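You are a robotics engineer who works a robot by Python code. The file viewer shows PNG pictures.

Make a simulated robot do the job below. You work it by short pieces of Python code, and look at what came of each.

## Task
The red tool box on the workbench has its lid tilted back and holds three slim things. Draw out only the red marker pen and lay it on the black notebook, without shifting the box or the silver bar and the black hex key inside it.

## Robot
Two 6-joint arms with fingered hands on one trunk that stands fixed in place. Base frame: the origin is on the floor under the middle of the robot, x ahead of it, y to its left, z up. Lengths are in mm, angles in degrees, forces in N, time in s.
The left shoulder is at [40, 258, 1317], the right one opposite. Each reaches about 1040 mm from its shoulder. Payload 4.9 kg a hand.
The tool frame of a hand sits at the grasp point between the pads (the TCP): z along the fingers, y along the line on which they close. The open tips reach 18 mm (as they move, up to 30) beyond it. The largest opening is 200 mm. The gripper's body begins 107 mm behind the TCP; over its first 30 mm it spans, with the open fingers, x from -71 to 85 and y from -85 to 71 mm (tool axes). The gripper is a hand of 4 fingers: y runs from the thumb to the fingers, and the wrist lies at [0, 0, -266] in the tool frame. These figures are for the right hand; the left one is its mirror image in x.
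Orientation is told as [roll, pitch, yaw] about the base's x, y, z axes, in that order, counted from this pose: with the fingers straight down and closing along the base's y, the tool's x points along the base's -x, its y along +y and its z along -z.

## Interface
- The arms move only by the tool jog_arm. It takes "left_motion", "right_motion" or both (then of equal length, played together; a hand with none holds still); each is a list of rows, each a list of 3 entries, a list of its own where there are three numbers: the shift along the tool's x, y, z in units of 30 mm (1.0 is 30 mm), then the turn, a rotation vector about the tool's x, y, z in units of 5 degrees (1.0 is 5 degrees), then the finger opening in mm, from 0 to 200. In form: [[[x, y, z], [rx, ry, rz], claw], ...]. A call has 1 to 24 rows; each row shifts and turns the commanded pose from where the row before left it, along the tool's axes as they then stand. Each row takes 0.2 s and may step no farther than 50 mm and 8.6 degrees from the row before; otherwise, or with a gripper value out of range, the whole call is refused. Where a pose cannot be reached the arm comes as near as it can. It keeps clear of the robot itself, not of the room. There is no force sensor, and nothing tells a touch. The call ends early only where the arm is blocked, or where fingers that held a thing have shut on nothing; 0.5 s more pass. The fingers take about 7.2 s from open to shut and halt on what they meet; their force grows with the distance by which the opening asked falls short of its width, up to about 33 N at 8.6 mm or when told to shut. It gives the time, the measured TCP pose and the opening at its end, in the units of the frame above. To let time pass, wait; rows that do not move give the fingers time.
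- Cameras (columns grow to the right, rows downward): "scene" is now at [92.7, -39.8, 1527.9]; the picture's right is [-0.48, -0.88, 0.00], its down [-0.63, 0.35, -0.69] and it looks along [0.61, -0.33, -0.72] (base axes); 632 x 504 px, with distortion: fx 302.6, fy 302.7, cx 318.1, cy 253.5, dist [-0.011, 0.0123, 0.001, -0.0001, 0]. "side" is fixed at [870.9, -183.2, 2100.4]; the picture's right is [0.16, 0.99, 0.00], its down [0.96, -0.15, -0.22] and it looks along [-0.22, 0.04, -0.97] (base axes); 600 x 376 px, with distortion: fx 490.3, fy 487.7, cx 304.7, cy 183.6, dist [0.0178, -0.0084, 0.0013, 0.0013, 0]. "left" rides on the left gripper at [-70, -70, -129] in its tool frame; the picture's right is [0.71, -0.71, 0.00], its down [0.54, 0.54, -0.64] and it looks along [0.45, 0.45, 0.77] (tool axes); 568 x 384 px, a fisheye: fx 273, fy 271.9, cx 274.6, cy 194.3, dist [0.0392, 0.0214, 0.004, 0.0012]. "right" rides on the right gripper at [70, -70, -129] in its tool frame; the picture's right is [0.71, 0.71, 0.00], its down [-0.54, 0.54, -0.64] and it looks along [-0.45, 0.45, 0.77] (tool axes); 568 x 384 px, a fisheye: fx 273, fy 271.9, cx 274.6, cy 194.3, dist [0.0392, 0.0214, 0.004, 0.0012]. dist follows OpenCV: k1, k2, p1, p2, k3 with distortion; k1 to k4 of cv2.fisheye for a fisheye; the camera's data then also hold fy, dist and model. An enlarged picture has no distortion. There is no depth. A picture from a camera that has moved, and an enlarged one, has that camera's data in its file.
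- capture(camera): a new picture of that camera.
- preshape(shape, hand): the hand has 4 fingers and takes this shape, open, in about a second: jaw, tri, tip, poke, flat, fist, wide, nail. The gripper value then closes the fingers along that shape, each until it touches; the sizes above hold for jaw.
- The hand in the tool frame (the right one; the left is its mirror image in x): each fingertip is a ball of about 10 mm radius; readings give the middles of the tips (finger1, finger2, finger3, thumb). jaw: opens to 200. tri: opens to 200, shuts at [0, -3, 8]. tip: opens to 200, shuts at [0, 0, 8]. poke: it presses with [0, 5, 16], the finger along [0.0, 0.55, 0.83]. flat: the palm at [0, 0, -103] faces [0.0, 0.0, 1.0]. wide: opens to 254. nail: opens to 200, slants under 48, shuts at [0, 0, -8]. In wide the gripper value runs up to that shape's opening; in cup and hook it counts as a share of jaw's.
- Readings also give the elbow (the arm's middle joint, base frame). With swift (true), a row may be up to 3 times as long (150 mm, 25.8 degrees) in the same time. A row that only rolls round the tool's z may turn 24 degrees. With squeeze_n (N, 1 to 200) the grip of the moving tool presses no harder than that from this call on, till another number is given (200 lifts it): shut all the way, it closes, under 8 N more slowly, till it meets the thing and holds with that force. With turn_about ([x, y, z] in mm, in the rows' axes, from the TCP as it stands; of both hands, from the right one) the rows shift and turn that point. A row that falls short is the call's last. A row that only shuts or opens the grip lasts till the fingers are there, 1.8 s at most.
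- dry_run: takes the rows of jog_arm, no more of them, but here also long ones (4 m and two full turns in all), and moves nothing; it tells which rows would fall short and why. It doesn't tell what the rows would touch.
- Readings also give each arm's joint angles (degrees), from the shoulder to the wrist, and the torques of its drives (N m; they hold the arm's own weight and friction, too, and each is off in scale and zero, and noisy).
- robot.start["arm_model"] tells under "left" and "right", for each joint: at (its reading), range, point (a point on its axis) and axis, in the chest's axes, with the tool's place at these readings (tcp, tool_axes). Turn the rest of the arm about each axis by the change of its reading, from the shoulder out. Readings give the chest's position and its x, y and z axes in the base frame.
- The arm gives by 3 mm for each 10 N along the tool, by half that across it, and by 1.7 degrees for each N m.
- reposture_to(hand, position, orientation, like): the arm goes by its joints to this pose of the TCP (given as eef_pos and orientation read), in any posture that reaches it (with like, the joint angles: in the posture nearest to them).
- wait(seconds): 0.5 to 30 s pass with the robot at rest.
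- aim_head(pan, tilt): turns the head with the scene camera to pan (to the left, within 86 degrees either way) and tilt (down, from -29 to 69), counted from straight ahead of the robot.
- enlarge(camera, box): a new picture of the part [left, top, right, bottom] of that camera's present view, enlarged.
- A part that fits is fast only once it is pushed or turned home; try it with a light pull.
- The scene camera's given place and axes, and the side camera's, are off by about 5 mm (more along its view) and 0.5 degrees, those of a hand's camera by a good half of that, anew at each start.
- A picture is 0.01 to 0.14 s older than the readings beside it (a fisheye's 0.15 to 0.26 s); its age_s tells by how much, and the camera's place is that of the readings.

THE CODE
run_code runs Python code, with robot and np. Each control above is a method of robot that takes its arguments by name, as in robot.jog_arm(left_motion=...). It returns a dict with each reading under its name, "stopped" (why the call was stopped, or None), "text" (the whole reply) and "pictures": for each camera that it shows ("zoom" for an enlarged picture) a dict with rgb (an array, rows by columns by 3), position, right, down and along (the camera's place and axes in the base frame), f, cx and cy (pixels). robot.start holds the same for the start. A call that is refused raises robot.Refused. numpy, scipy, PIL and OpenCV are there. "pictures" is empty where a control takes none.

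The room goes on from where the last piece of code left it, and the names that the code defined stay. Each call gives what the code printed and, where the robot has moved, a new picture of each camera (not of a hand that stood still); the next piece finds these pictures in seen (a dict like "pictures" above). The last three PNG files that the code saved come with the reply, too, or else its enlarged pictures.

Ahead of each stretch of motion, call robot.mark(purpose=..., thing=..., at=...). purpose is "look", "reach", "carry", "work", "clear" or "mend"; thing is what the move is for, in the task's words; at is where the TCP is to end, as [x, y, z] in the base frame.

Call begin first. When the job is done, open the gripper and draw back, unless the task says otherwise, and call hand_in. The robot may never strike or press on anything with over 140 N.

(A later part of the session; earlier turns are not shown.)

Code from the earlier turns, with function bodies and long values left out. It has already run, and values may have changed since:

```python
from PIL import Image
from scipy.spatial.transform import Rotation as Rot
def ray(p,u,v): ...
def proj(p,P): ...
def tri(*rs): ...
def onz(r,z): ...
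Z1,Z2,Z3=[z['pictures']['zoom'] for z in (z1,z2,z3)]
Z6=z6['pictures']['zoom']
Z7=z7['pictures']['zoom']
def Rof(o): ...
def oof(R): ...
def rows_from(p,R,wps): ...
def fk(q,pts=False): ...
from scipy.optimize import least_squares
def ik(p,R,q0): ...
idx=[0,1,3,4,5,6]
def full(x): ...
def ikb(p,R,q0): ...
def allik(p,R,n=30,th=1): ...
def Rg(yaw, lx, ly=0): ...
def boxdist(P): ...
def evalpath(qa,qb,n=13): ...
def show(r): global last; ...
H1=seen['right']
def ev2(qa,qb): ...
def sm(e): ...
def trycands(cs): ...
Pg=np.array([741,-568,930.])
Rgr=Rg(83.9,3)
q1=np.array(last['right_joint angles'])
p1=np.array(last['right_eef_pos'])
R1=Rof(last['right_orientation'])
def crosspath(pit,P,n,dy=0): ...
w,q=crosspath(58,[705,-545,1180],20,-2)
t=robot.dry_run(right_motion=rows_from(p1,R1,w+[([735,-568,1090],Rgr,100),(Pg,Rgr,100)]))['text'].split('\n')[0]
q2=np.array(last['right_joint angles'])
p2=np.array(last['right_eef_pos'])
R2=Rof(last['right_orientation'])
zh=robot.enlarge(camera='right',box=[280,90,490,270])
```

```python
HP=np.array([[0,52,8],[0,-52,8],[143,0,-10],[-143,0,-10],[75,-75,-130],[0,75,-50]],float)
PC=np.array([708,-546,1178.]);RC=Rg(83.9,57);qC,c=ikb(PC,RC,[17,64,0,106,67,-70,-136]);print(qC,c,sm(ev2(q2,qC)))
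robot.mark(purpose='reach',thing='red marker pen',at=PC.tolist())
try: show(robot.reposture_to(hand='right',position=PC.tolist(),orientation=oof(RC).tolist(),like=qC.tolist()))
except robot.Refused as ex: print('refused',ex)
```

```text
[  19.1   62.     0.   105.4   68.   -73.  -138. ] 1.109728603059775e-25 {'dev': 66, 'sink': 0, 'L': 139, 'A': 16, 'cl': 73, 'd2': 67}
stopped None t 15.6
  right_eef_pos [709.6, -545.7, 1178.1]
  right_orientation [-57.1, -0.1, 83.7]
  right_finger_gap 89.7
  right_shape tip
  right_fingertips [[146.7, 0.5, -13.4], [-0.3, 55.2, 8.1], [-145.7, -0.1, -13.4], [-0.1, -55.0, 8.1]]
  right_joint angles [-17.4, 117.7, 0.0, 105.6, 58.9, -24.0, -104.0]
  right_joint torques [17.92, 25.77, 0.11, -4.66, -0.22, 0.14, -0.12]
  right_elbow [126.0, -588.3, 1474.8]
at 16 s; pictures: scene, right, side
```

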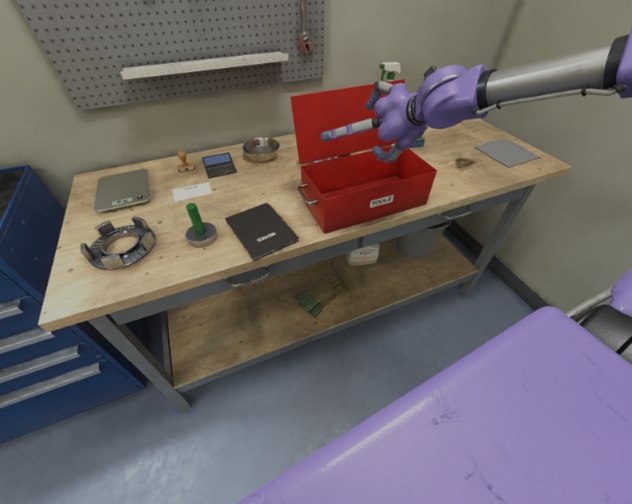

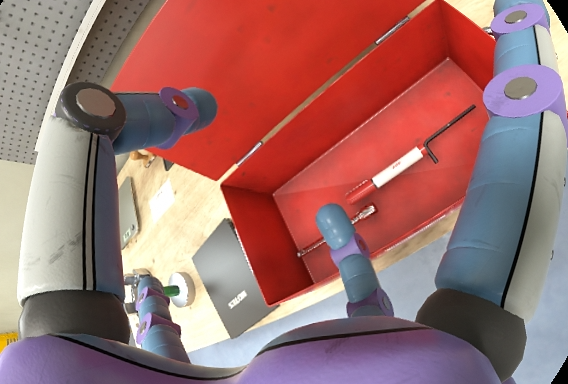

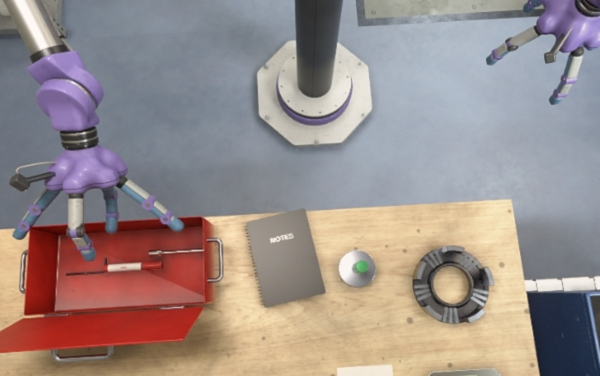

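```python
H3=seen['right']
zh=robot.enlarge(camera='right',box=[285,80,495,270]);ZH3=zh['pictures']['zoom']
q3=np.array(last['right_joint angles']);p3=np.array(last['right_eef_pos']);R3=Rof(last['right_orientation'])
def jac(q):
    a,B=fk(q);J=[]
    for i in idx:
        d=q.copy();d[i]+=.01;b,C=fk(d);J.append(np.r_[(b-a)/1000,Rot.from_matrix(C@B.T).as_rotvec()*.3]/np.radians(.01))
    return np.array(J).T
def wrist(q):
    a,B=fk(q);return a-265.7*B[:,2]
def foldpt(W):
    s=least_squares(lambda x:wrist(np.array([x[0],90,0,x[1],0,0,0.]))-W,[0,110]);F=wrist(np.array([s.x[0],90,0,s.x[1],0,0,0.]));return F
W=wrist(q3);F=foldpt(W);gap=np.linalg.norm(F-W);nrm=(W-F)/gap;print(W,F,gap,nrm*100)
a3,B3=fk(q3);qf,c=ikb(a3+F-W,B3,q3);print(qf,c)
J=jac(qf);print('j2 row',np.linalg.pinv(J,rcond=.02)[1], np.linalg.svd(J)[1]*100)
for ov in (-2,-1,-.5,0,.5,1,1.5,2,3,4):
    out=[]
    for dn,fw in ((25,3),(15,3),(40,5),(25,8)):
        A_=p3-nrm*(gap+ov)
        w=[(p3+(A_-p3)*t,R3,80) for t in (.4,.7,.88,.97,1)]+[(A_+[0,0,-dn]+nrm*fw,R3,80),(A_+[0,0,-dn-10]+nrm*20,R3,80),([735,-568,1090],Rgr,100),(Pg,Rgr,100)]
        t=robot.dry_run(right_motion=rows_from(p3,R3,w))['text'].split('\n')[0]
        out.append('OK' if 'every row' in t else t[28:50])
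    print(ov,out)
```

```text
[ 485.7 -521.7 1321.4] [ 457.7 -529.1 1321.1] 29.012699814832697 [96.7 25.6  1.1]
[  -0.1   91.2    0.   109.5   69.3  -47.2 -125.6] 8.742912281049559e-26
j2 row [-0.9 -0.5  1.8 -0.   2.6  0.8] [82.6 74.  51.8 17.1  8.4  0.3]
-2 [' row 8, 9 (row 8: join', ' row 8, 9 (row 8: join', ' row 8, 9 (row 8: join', ' row 8, 9 (row 8: join']
-1 [' row 8, 9 (row 8: join', ' row 8, 9 (row 8: join', ' row 8, 9 (row 8: join', ' row 8, 9 (row 8: join']
-0.5 [' row 8, 9 (row 8: join', ' row 8, 9 (row 8: join', 'OK', ' row 8, 9 (row 8: join']
0 ['OK', 'OK', 'OK', 'OK']
0.5 ['OK', 'OK', 'OK', 'OK']
1 ['OK', 'OK', 'OK', 'OK']
1.5 [' row 5 (row 5: the arm', ' row 5 (row 5: the arm', ' row 5 (row 5: the arm', ' row 5 (row 5: the arm']
2 [' row 5 (row 5: the arm', ' row 5 (row 5: the arm', ' row 5 (row 5: the arm', ' row 5 (row 5: the arm']
3 [' row 5 (row 5: the arm', ' row 5 (row 5: the arm', ' row 5 (row 5: the arm', ' row 5 (row 5: the arm']
4 [' row 4, 5 (row 4: the ', ' row 4, 5 (row 4: the ', ' row 4, 5 (row 4: the ', ' row 4, 5, 8, 9 (row 4']
at 16 s; pictures: scene, side, 160_zoom.png
```

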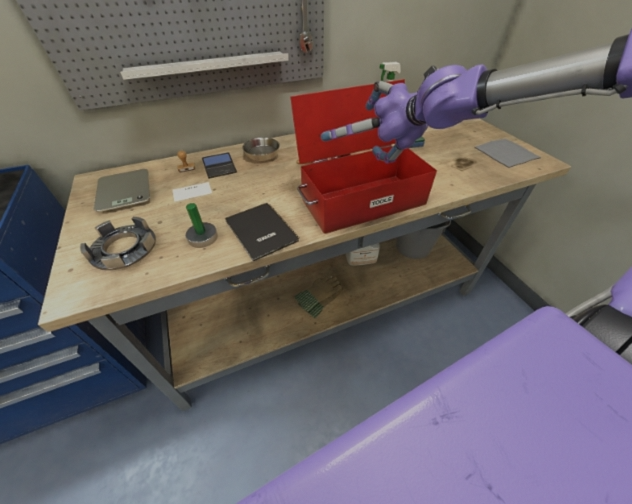

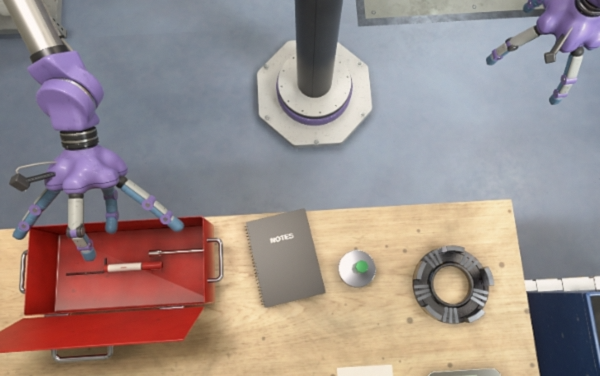

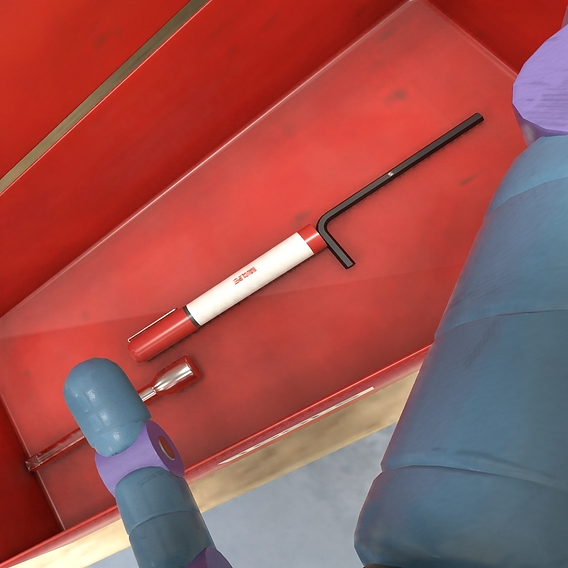

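```python
A_=p3-nrm*(gap+.6)
w=[(p3+(A_-p3)*t,R3,g) for t,g in zip((.4,.7,.88,.97,1),(85,80,75,70,65))]
robot.mark(purpose='mend',thing='red marker pen',at=A_.tolist())
show(robot.jog_arm(right_motion=rows_from(p3,R3,w)))
```

```text
stopped None t 17.6
  right_eef_pos [680.1, -552.3, 1177.7]
  right_orientation [-57.1, -0.1, 83.8]
  right_finger_gap 63.7
  right_shape tip
  right_fingertips [[144.5, 0.4, -11.9], [0.1, 42.6, 7.7], [-143.2, -0.2, -9.3], [-0.3, -41.9, 8.6]]
  right_joint angles [-0.3, 91.7, 0.0, 109.6, 69.3, -46.7, -125.4]
  right_joint torques [15.77, 30.1, -0.31, -1.31, -0.42, 0.52, -0.12]
  right_elbow [73.5, -628.7, 1328.4]
  right joints allow a turn about the tool's z of [10.0, -10.0]
at 18 s; pictures: scene, right, side
```

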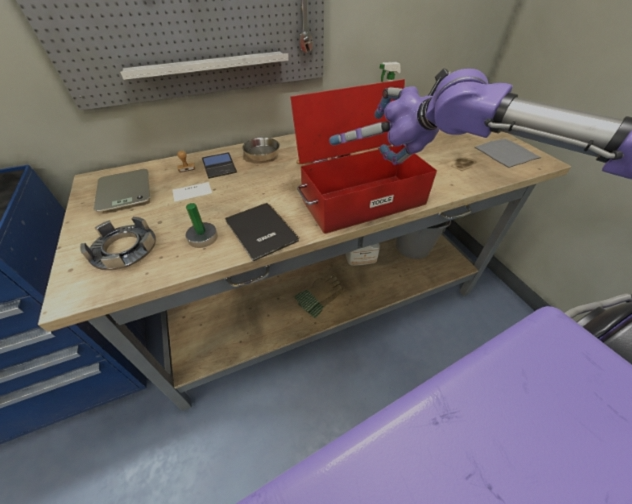

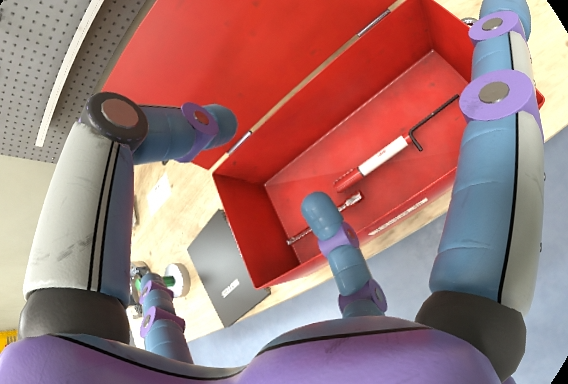

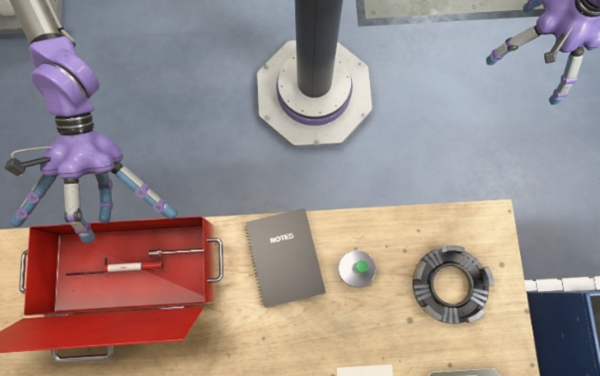

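```python
q4=np.array(last['right_joint angles']);p4=np.array(last['right_eef_pos']);R4=Rof(last['right_orientation'])
for seq in ([(20,0),(40,4),(42,20)],[(20,-.3),(40,3),(42,20)],[(20,.5),(40,4),(42,20)],[(30,1),(45,8),(45,20)],[(35,3),(42,12),(42,20)],[(40,0),(50,6),(50,20)],[(25,8),(35,14),(40,20)],[(10,8),(20,14),(30,20)],[(0,8),(0,14),(0,20)]):
    w=[(p4+[0,0,-d]+nrm*f,R4,60) for d,f in seq]+[([735,-568,1090],Rgr,60),(Pg,Rgr,60)]
    print(seq,robot.dry_run(right_motion=rows_from(p4,R4,w))['text'].split('\n')[0])
print(boxdist(p4+[0,0,-45]+HP@R4.T)-10)
```

```text
[(20, 0), (40, 4), (42, 20)] right hand would fall short: row 1 (row 1: the arm can't take that pose from this posture; short by 20.0 mm and 0.0 degrees; another posture of the arm reaches the last pose)
[(20, -0.3), (40, 3), (42, 20)] right hand would fall short: row 1 (row 1: the arm can't take that pose from this posture; short by 20.0 mm and 0.0 degrees; another posture of the arm reaches the last pose)
[(20, 0.5), (40, 4), (42, 20)] every row is in reach
[(30, 1), (45, 8), (45, 20)] every row is in reach
[(35, 3), (42, 12), (42, 20)] every row is in reach
[(40, 0), (50, 6), (50, 20)] right hand would fall short: row 1 (row 1: the arm can't take that pose from this posture; short by 40.0 mm and 0.0 degrees; another posture of the arm reaches the last pose)
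[(25, 8), (35, 14), (40, 20)] right hand would fall short: row 4, 5 (row 4: joint 2, 4, 6 at its end (1 is at the shoulder); short by 23.0 mm and 19.0 degrees; another posture of the arm reaches the last pose)
[(10, 8), (20, 14), (30, 20)] right hand would fall short: row 4, 5 (row 4: joint 2, 4, 6 at its end (1 is at the shoulder); short by 26.0 mm and 19.0 degrees; another posture of the arm reaches the last pose)
[(0, 8), (0, 14), (0, 20)] right hand would fall short: row 4, 5 (row 4: joint 2, 4, 6 at its end (1 is at the shoulder); short by 35.0 mm and 19.0 degrees; another posture of the arm reaches the last pose)
[ 28.7 116.   81.9  82.4 213.7  63.6]
at 18 s; pictures: scene, side
```

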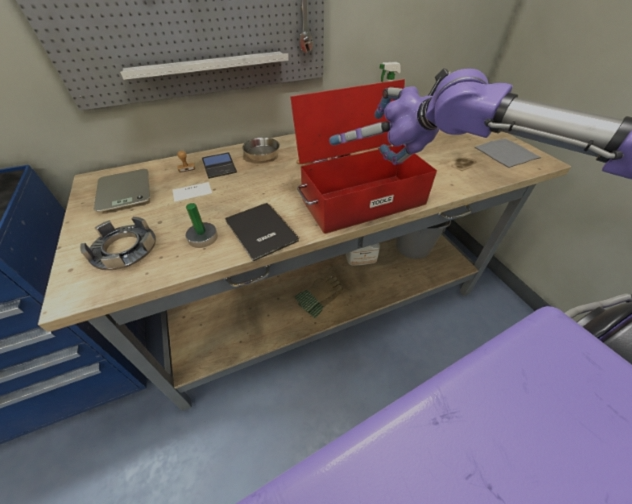

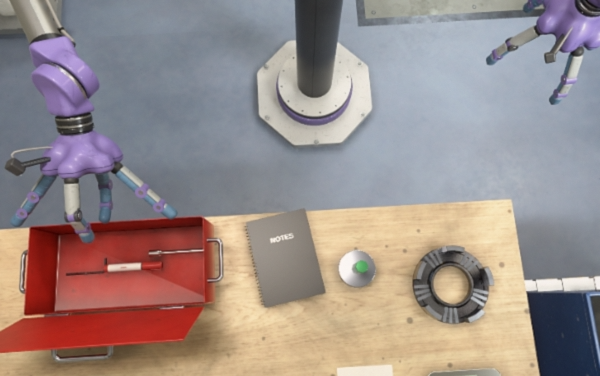

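```python
w=[(p4+[0,0,-d]+nrm*f,R4,g) for d,f,g in [(28,.9,60),(40,5,55)]]
t=robot.dry_run(right_motion=rows_from(p4,R4,w+[([735,-568,1090],Rgr,60),(Pg,Rgr,60)]))['text'].split('\n')[0];print(t)
if 'every row' in t:
    robot.mark(purpose='mend',thing='red marker pen',at=w[-1][0].tolist())
    show(robot.jog_arm(right_motion=rows_from(p4,R4,w)))
```

```text
right hand would fall short: row 3, 4 (row 3: joint 2, 4, 6 at its end (1 is at the shoulder); short by 25.0 mm and 18.0 degrees; another posture of the arm reaches the last pose)
at 18 s; pictures: scene, side
```

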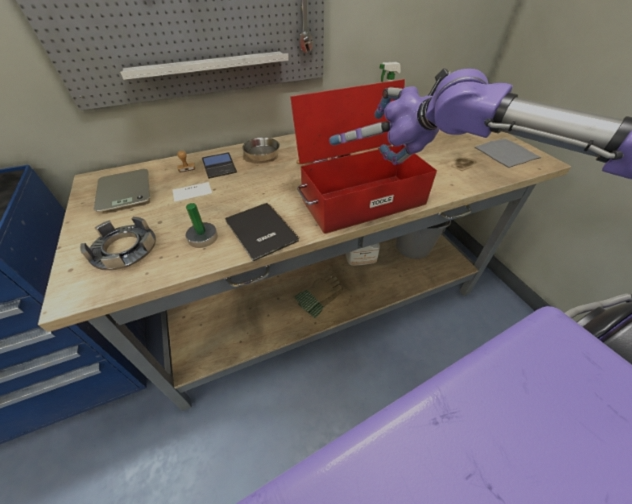

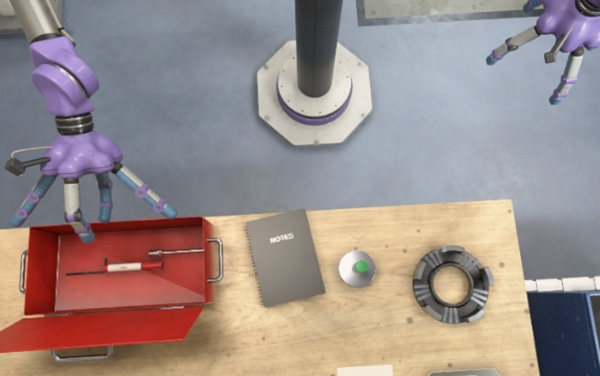

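```python
w=[(p4+[0,0,-d]+nrm*f,R4,g) for d,f,g in [(28,.9,60),(40,5,55)]]
t=robot.dry_run(right_motion=rows_from(p4,R4,w+[(p4+[0,0,-42]+nrm*20,R4,50),([735,-568,1090],Rgr,60),(Pg,Rgr,60)]))['text'].split('\n')[0];print(t)
if 'every row' in t:
    robot.mark(purpose='mend',thing='red marker pen',at=w[-1][0].tolist())
    show(robot.jog_arm(right_motion=rows_from(p4,R4,w)))
```

```text
right hand would fall short: row 4, 5 (row 4: joint 2, 4, 6 at its end (1 is at the shoulder); short by 23.0 mm and 19.0 degrees; another posture of the arm reaches the last pose)
at 18 s; pictures: scene, side
```

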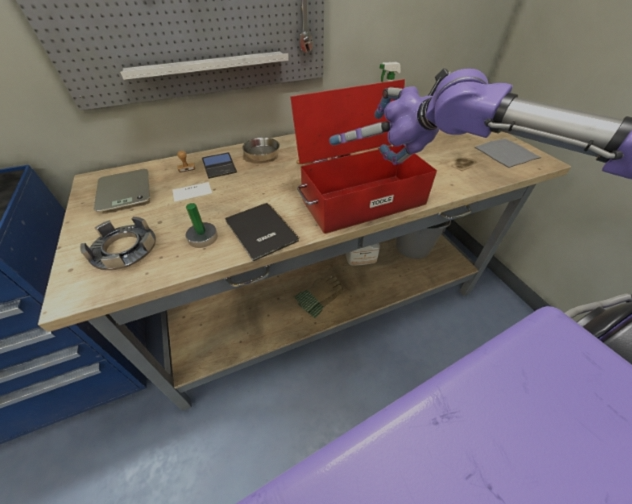

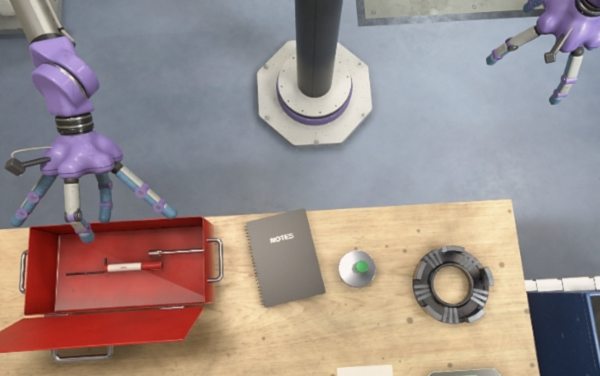

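```python
def code_(w):
    t=robot.dry_run(right_motion=rows_from(p4,R4,w+[([735,-568,1090],Rgr,60),(Pg,Rgr,60)]))['text'].split('\n')[0]
    return 'B' if 'every row' in t else ('A' if 'joint 2' in t or 'joint 4' in t else 'x')
fs=(.3,.6,1,1.5,2,3,4,5)
print('   ',fs)
for d in (8,15,20,25,30,35,42):
    print(d,[code_([(p4+[0,0,-d]+nrm*f,R4,60),(p4+[0,0,-d-8]+nrm*(f+5),R4,60),(p4+[0,0,-d-8]+nrm*20,R4,60)]) for f in fs])
```

```text
(0.3, 0.6, 1, 1.5, 2, 3, 4, 5)
8 ['x', 'B', 'B', 'B', 'B', 'A', 'A', 'A']
15 ['x', 'x', 'B', 'B', 'B', 'B', 'B', 'A']
20 ['B', 'B', 'B', 'B', 'B', 'B', 'B', 'A']
25 ['B', 'B', 'B', 'B', 'B', 'B', 'B', 'B']
30 ['B', 'x', 'B', 'B', 'B', 'B', 'B', 'B']
35 ['x', 'B', 'B', 'B', 'B', 'B', 'B', 'B']
42 ['x', 'x', 'x', 'B', 'B', 'B', 'B', 'B']
at 18 s; pictures: scene, side
```

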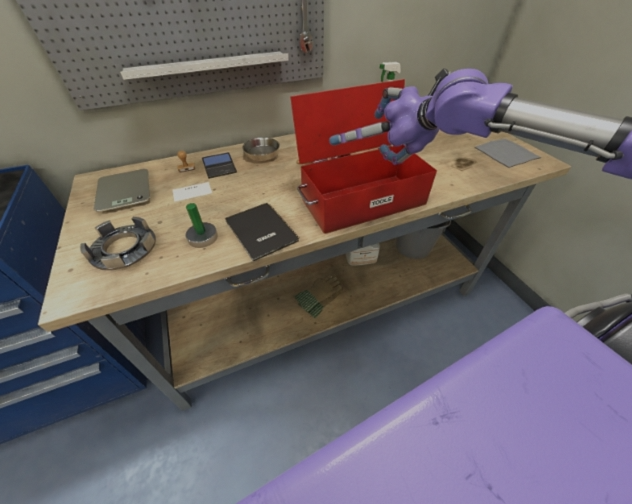

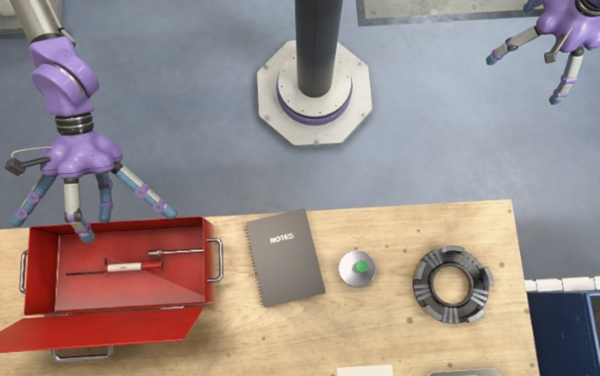

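```python
w=[(p4+[0,0,-d]+nrm*f,R4,g) for d,f,g in [(33,2,60),(41,7,55)]]
robot.mark(purpose='mend',thing='red marker pen',at=w[-1][0].tolist())
show(robot.jog_arm(right_motion=rows_from(p4,R4,w)))
```

```text
stopped None t 18.7
  right_eef_pos [686.3, -549.5, 1136.5]
  right_orientation [-57.1, -0.1, 83.8]
  right_finger_gap 54.4
  right_shape tip
  right_fingertips [[143.7, 0.3, -12.8], [0.2, 36.5, 7.3], [-139.5, 0.3, -6.8], [0.1, -36.9, 7.5]]
  right_joint angles [4.8, 75.2, 0.0, 108.5, 64.8, -56.2, -132.0]
  right_joint torques [16.13, 29.98, 0.04, 0.91, -0.42, 0.59, -0.15]
  right_elbow [78.1, -617.8, 1224.9]
  right joints allow a turn about the tool's z of [280.0, -60.0]
at 19 s; pictures: scene, right, side
```

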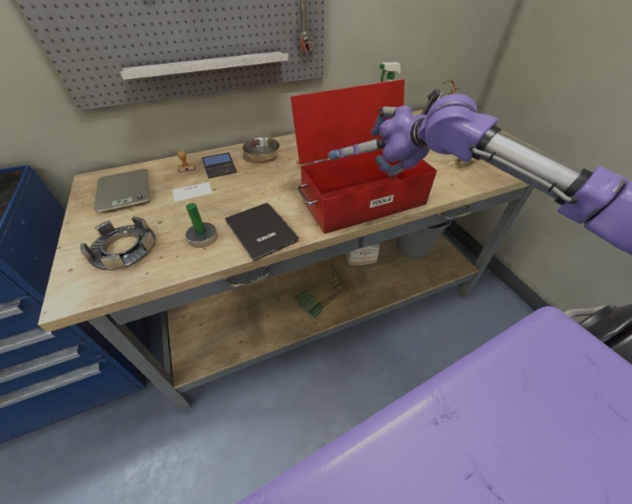

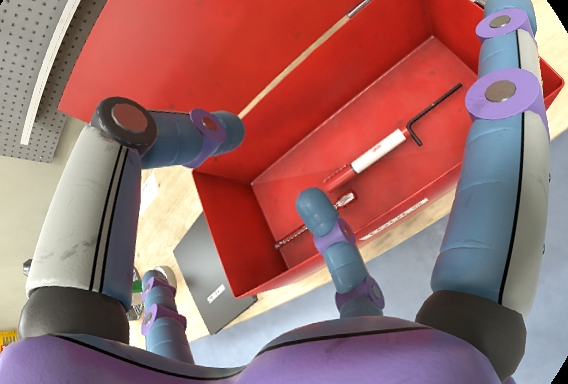

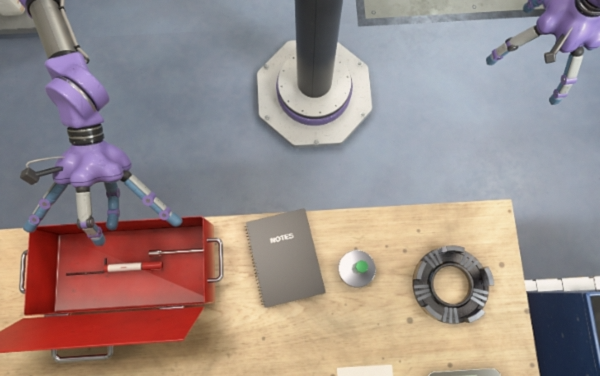

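```python
for k,a,b in [('ring',(Z6,307,187),(ZH3,191,316)),('white_end',(Z6,113,199),(ZH3,306,243)),('hex_short',(Z7,390,114),(ZH3,350,266)),('hex_long',(Z7,56,252),(ZH3,481,117)),('hex5',(Z7,222,241),(ZH3,391,174)),('bar',(Z6,357,111),(ZH3,195,366))]:
    print(k,tri(ray(*a),ray(*b)))
print('rimFL',tri(ray(Z1,464,229),ray(H3,221,185)),'rimNL',tri(ray(Z1,459,38),ray(H3,270,306)))
q5=np.array(last['right_joint angles']);p5=np.array(last['right_eef_pos']);R5=Rof(last['right_orientation'])
def ss(t): t=np.clip(t,0,1);return t*t*(3-2*t)
def slerp(A,B,t): return A@Rot.from_rotvec(Rot.from_matrix(A.T@B).as_rotvec()*t).as_matrix()
Rgr=Rg(83.9,2.5,0.5)
Ppre=np.array([741,-567,1020.])
w=[];n=16;q=q5;off=p5-fk(q5)[0]
for i in range(1,n+1):
    t=i/n
    P=p5.copy();s=ss(.15+t*1.05);s=(s-ss(.15))/(1-ss(.15));P[:2]+=(Ppre-p5)[:2]*s;P[2]+=(Ppre-p5)[2]*ss((t-.1)/.9)
    R=slerp(R5,Rgr,ss((t-.05)/.85));w.append((P,R,max(55-4*i,38)))
    q,c=ikb(P-off,R,q);print(P,oof(R),q,round(c,1))
print(robot.dry_run(right_motion=rows_from(p5,R5,w+[([741,-567,930],Rgr,38)]))['text'])
```

```text
ring (array([ 742.6, -556.7,  921.4]), [2.5, 2.5])
white_end (array([ 734.6, -635.7,  917.7]), [3.0, 3.0])
hex_short (array([ 708.8, -643.5,  910.9]), [3.2, 3.2])
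hex_long (array([ 731.7, -737.3,  914.8]), [3.0, 3.0])
hex5 (array([ 736.7, -691.1,  915.6]), [3.3, 3.3])
bar (array([ 715.3, -536.7,  914. ]), [3.0, 3.0])
rimFL (array([ 854.8, -395.9, 1032.9]), [4.2, 4.2]) rimNL (array([ 668.6, -378. , 1031.1]), [1.9, 1.9])
[ 689.7 -550.6 1136.5] [-57.1  -0.1  83.8] [   6.4   72.9    0.   107.8   64.9  -57.9 -133.5] 0.0
[ 694.  -552.  1136.2] [-55.9  -0.1  83.8] [   9.9   68.7    0.   106.5   66.6  -63.  -136.2] 0.0
[ 698.9 -553.5 1133.4] [-53.3  -0.1  83.8] [  14.8   63.3    0.   104.3   68.9  -71.1 -138.9] 0.0
[ 704.3 -555.3 1127.9] [-49.5  -0.   83.8] [  20.3   57.5    0.   101.2   71.1  -80.9 -140.7] 0.0
[ 710.  -557.1 1120.1] [-44.7   0.   83.8] [  26.1   51.8    0.    97.2   72.8  -91.4 -141.6] 0.0
[ 715.7 -558.9 1110.5] [-39.3   0.1  83.8] [  31.9   46.4    0.    92.1   73.8 -101.8 -141.7] 0.0
[ 721.3 -560.7 1099.6] [-33.4   0.2  83.8] [  37.6   41.6    0.    86.1   74.1 -111.4 -141.3] 0.0
[ 726.5 -562.4 1087.9] [-27.4   0.2  83.8] [  43.1   37.4    0.    79.2   73.6 -119.5 -140.9] 0.0
[ 731.3 -563.9 1075.8] [-21.5   0.3  83.8] [  48.4   33.8    0.    71.5   72.2 -125.8 -140.8] 0.0
[ 735.3 -565.2 1063.8] [-15.9   0.4  83.8] [  53.4   30.9    0.    63.2   69.6 -129.9 -141.5] 0.0
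[ 738.4 -566.2 1052.4] [-11.    0.4  83.8] [  58.2   28.6    0.    54.6   66.1 -131.6 -143.1] 0.0
[ 740.3 -566.8 1042. ] [-7.   0.5 83.9] [  62.6   26.9    0.    46.3   61.9 -131.2 -145.3] 0.0
[ 741.  -567.  1033.1] [-4.1  0.5 83.9] [  66.1   25.8    0.    39.3   58.  -129.6 -147.7] 0.0
[ 741.  -567.  1026.1] [-2.6  0.5 83.9] [  68.    25.3    0.    35.1   55.4 -128.  -149.3] 0.0
[ 741.  -567.  1021.6] [-2.5  0.5 83.9] [  67.9   25.2    0.    34.6   54.9 -127.2 -149.9] 0.0
[ 741. -567. 1020.] [-2.5  0.5 83.9] [  67.8   25.2    0.    34.6   54.8 -127.  -150. ] 0.0
every row is in reach
right fingertips at the last pose, as now bent (base frame): [[725.0, -713.0, 944.0], [705.0, -566.0, 921.0], [755.0, -431.0, 936.0], [778.0, -574.0, 924.0]]
at 19 s; pictures: scene, side
```

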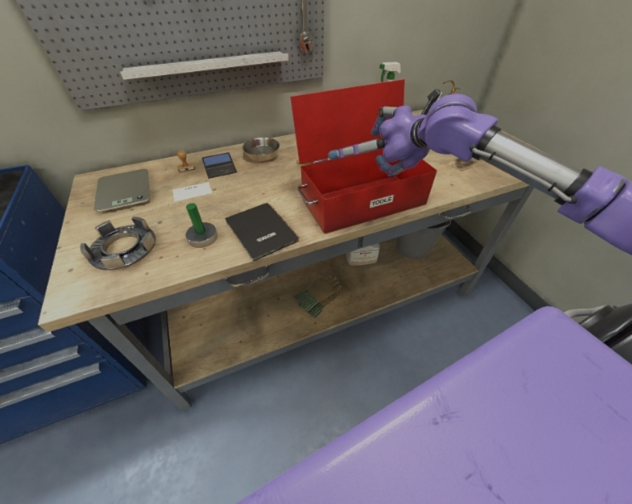

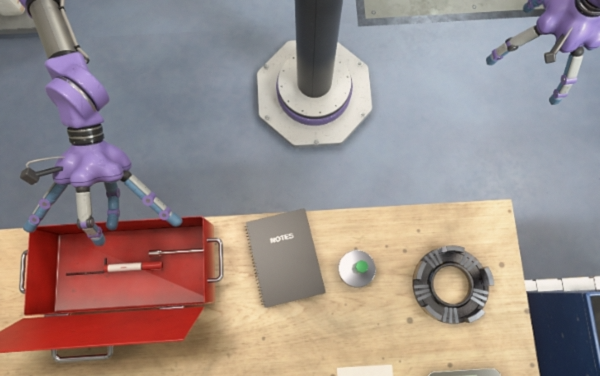

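```python
H5=robot.capture(camera='right')['pictures']['right']
Image.fromarray(H5['rgb']).resize((1420,960),Image.LANCZOS).save('h5.png')
def toolpt(H,u,v,x,p,R):
    o,d=ray(H,u,v);o=R.T@(o-p);d=R.T@d;return o+d*(x-o[0])/d[0]
for k,uv,x in [('thumbPIP',(126,114),11),('thumbPIP edge',(96,112),11),('thumbDIP',(207,120),10),('thumbtip',(226,131),0),('f2tip',(315,208),0)]:
    print(k,toolpt(H5,*uv,x,p5,R5))
for k,uv,x in [('thumbPIP',(67,94),11),('thumbDIP',(99,41),10)]:
    print('open',k,toolpt(H1,*uv,x,p1,R1))
for k,uv,x in [('thumbPIP',(95,102),11),('thumbDIP',(176,100),10)]:
    print('90',k,toolpt(H3,*uv,x,p3,R3))
zz=robot.enlarge(camera='scene',box=[320,85,450,190])['pictures']['zoom'];Image.fromarray(zz['rgb']).save('s5.png')
```

```text
thumbPIP [ 11.  -84.1 -46.4]
thumbPIP edge [ 11.  -91.6 -55.2]
thumbDIP [ 10.  -55.9  -9.9]
thumbtip [  0.  -40.3  13.8]
f2tip [ 0.  39.1  8.3]
open thumbPIP [  11.  -100.7  -59.2]
open thumbDIP [  10.  -115.7  -17.7]
90 thumbPIP [ 11.  -93.  -52.5]
90 thumbDIP [ 10.  -71.8 -14.3]
at 19 s; pictures: h5.png, s5.png
```

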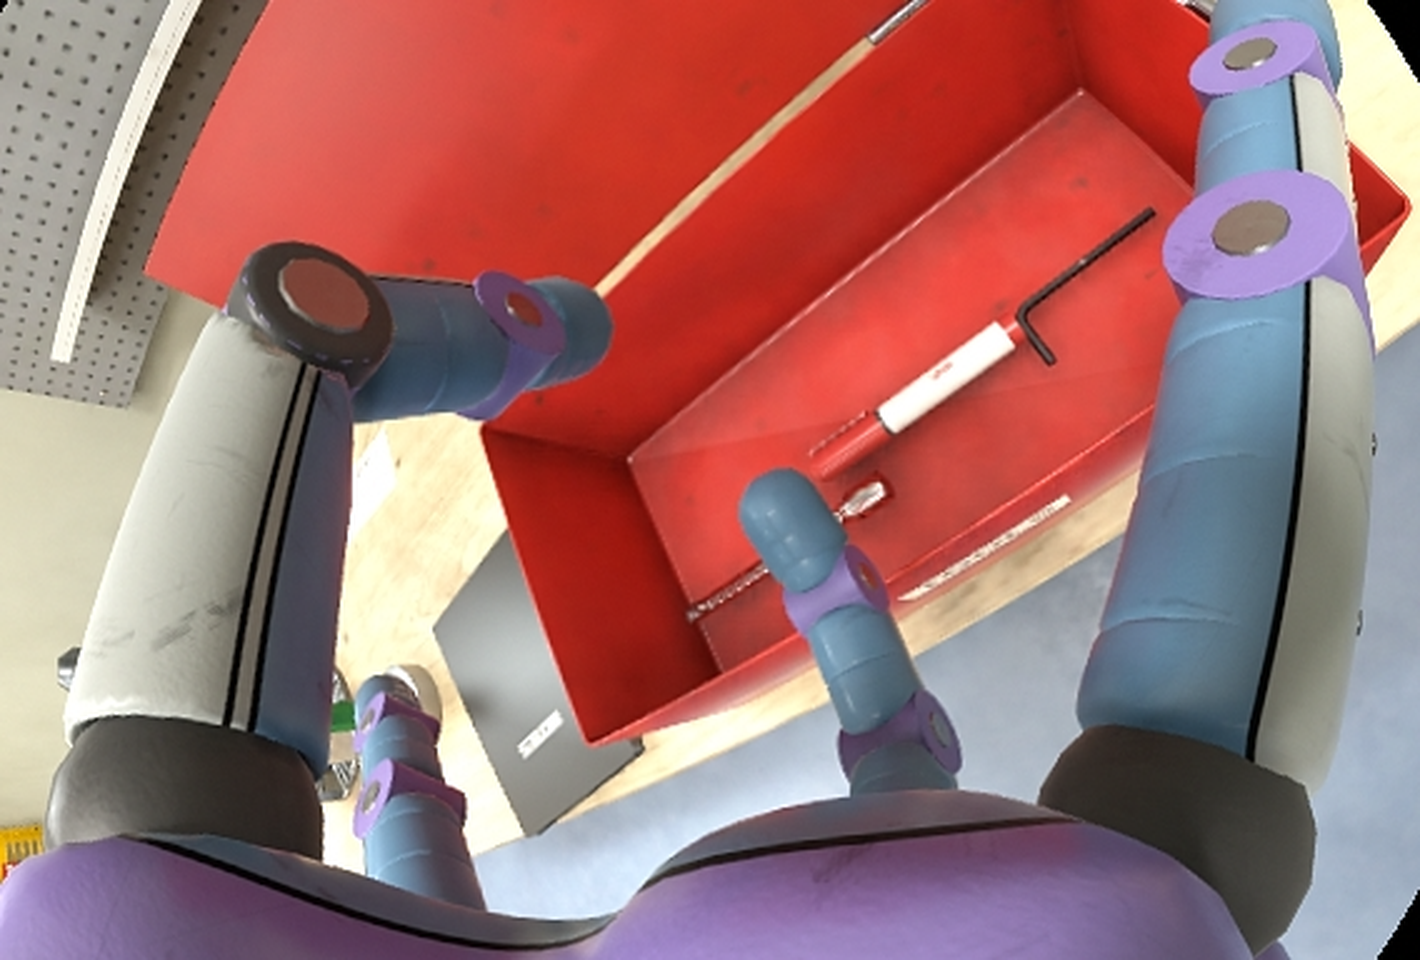

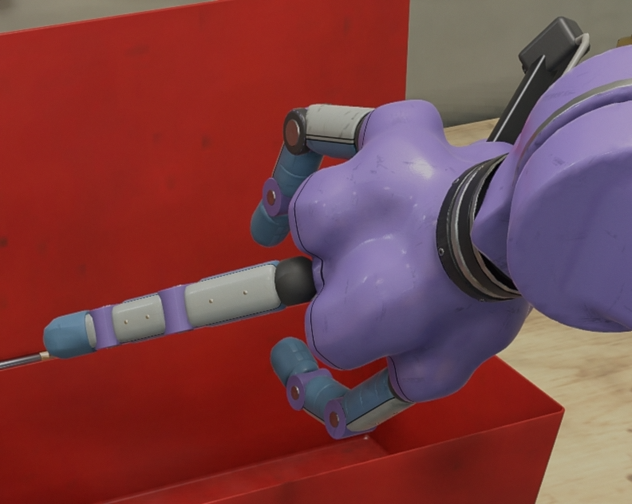

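```python
ZS5=zz
for k,uv,x in [('tPIP',(292,131),-13),('fPIP',(335,420),-11),('tDIP',(271,197),-10),('fDIP',(295,393),-10),('ttip',(269,228),0),('ftip',(289,356),0)]:
    print(k,toolpt(ZS5,*uv,x,p5,R5))
for k,uv,x in [('tPIP',(323,295),13),('fPIP',(938,729),11),('tDIP',(521,309),10),('fDIP',(867,576),10),('ttip',(562,328),0),('ftip',(783,512),0)]:
    print('hand',k,toolpt(H5,(uv[0]+.5)/2.5-.5,(uv[1]+.5)/2.5-.5,x,p5,R5))
ZD5=robot.enlarge(camera='side',box=[15,205,225,337])['pictures']['zoom']
ZH5=robot.enlarge(camera='right',box=[170,60,480,310])['pictures']['zoom']
ZT5=robot.enlarge(camera='right',box=[80,80,260,190])['pictures']['zoom']
```

```text
tPIP [-13.  -82.7 -55.6]
fPIP [-11.   63.  -53.6]
tDIP [-10.  -57.2 -20.9]
fDIP [-10.   45.8 -15.3]
ttip [  0. -44.   3.]
ftip [ 0.  25.6  2.2]
hand tPIP [ 13.  -82.  -49.9]
hand fPIP [ 11.   75.9 -48.5]
hand tDIP [ 10.  -54.7 -11.9]
hand fDIP [10.  58.2 -7. ]
hand ttip [  0.  -41.2  12.7]
hand ftip [ 0.  37.2 10.4]
at 19 s; pictures: 281_zoom.png, 282_zoom.png, 283_zoom.png
```

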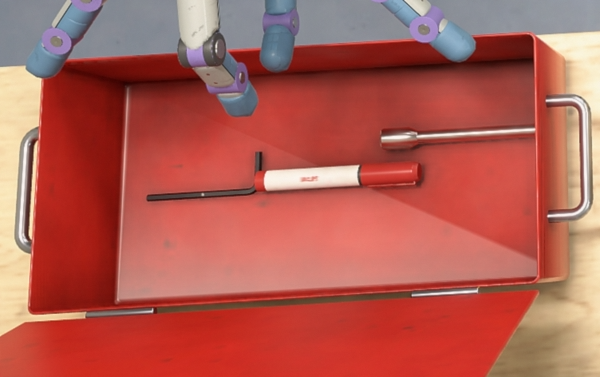

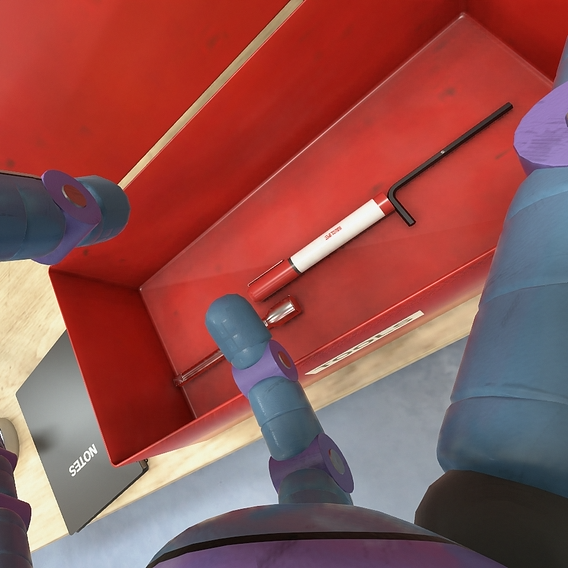

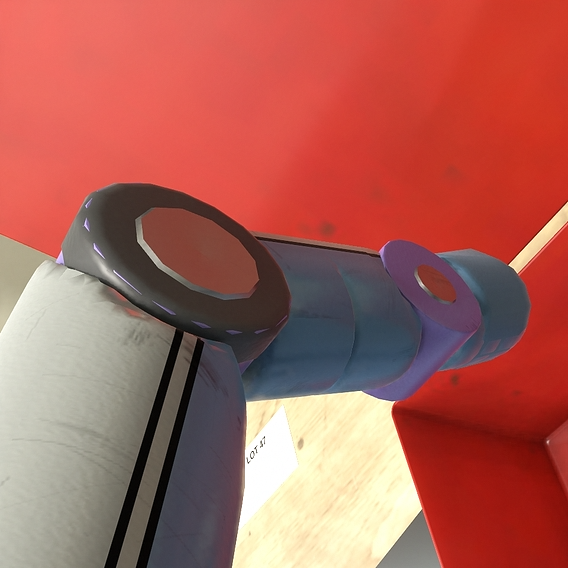

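```python
Rgr=Rg(83.9,2.,1.)
Ppre=np.array([741.5,-568,1020.])
w=[];n=16
for i in range(1,n+1):
    t=i/n
    P=p5.copy();s=ss(.15+t*1.05);s=(s-ss(.15))/(1-ss(.15));P[:2]+=(Ppre-p5)[:2]*s;P[2]+=(Ppre-p5)[2]*ss((t-.1)/.9)
    R=slerp(R5,Rgr,ss((t-.1)/.82));w.append((P,R,max(55-5*i,30)))
t=robot.dry_run(right_motion=rows_from(p5,R5,w+[([741.5,-568,928],Rgr,30)]))['text'].split('\n')[0];print(t)
if 'every row' in t:
    robot.mark(purpose='reach',thing='red marker pen',at=Ppre.tolist())
    show(robot.jog_arm(right_motion=rows_from(p5,R5,w)))
```

```text
every row is in reach
stopped None t 22.4
  right_eef_pos [740.5, -571.2, 1019.0]
  right_orientation [-1.9, 1.1, 84.1]
  right_finger_gap 29.9
  right_shape tip
  right_fingertips [[146.2, 0.2, -13.1], [-0.2, 24.6, 7.6], [-145.5, -0.8, -12.5], [0.4, -26.0, 8.0]]
  right_joint angles [68.5, 25.1, 0.0, 33.4, 53.6, -126.7, -150.7]
  right_joint torques [32.49, 6.31, -0.06, 8.23, 0.43, 0.0, -0.12]
  right_elbow [366.2, -417.1, 1223.5]
  right joints allow a turn about the tool's z of [320.0, -20.0]
at 22 s; pictures: scene, right, side
```

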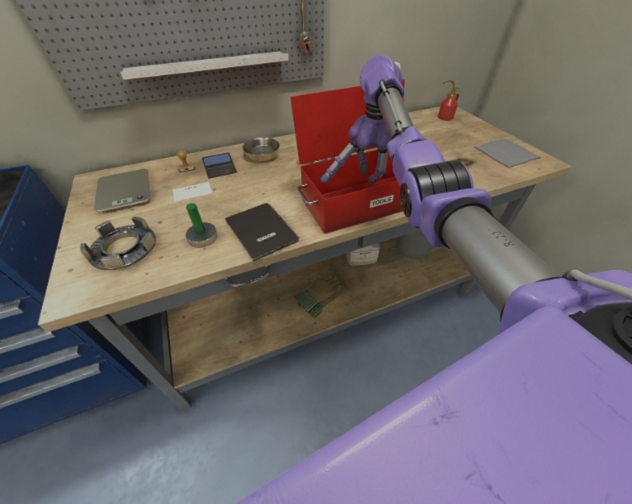

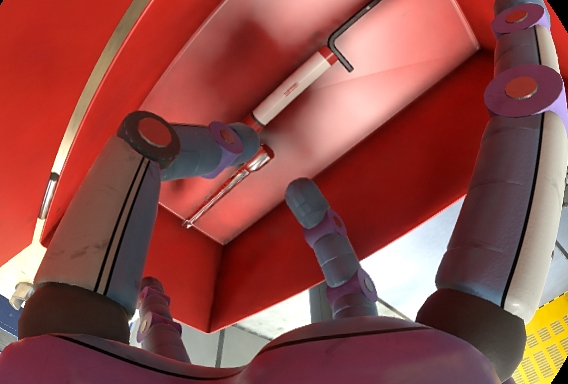

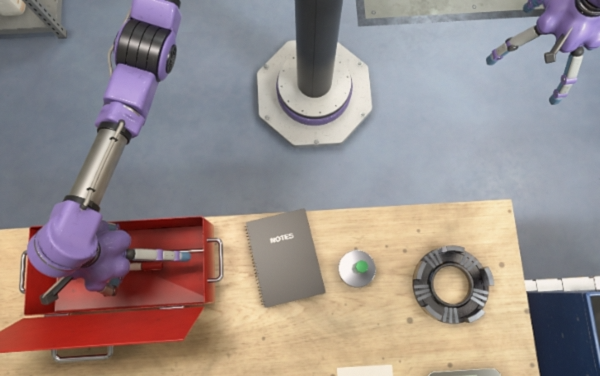

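```python
q6=np.array(last['right_joint angles']);p6=np.array(last['right_eef_pos']);R6=Rof(last['right_orientation'])
c6=robot.capture(camera='right');H6=c6['pictures']['right'];print({k:v for k,v in c6.items() if k.startswith('right')},H6['position'],p6+R6@[70,-70,-129])
ZH6=robot.enlarge(camera='right',box=[215,0,395,180])['pictures']['zoom']
ZF6=robot.enlarge(camera='right',box=[170,95,350,275])['pictures']['zoom']
Image.fromarray(H6['rgb']).resize((1420,960),Image.LANCZOS).save('h6.png')
Image.fromarray(ZH6['rgb']).resize((1136,1136),Image.LANCZOS).save('zh6.png')
Image.fromarray(ZF6['rgb']).resize((1136,1136),Image.LANCZOS).save('zf6.png')
```

```text
{} [ 798.4 -644.3 1153. ] [ 798.9 -645.1 1151.6]
at 22 s; pictures: h6.png, zh6.png, zf6.png
```

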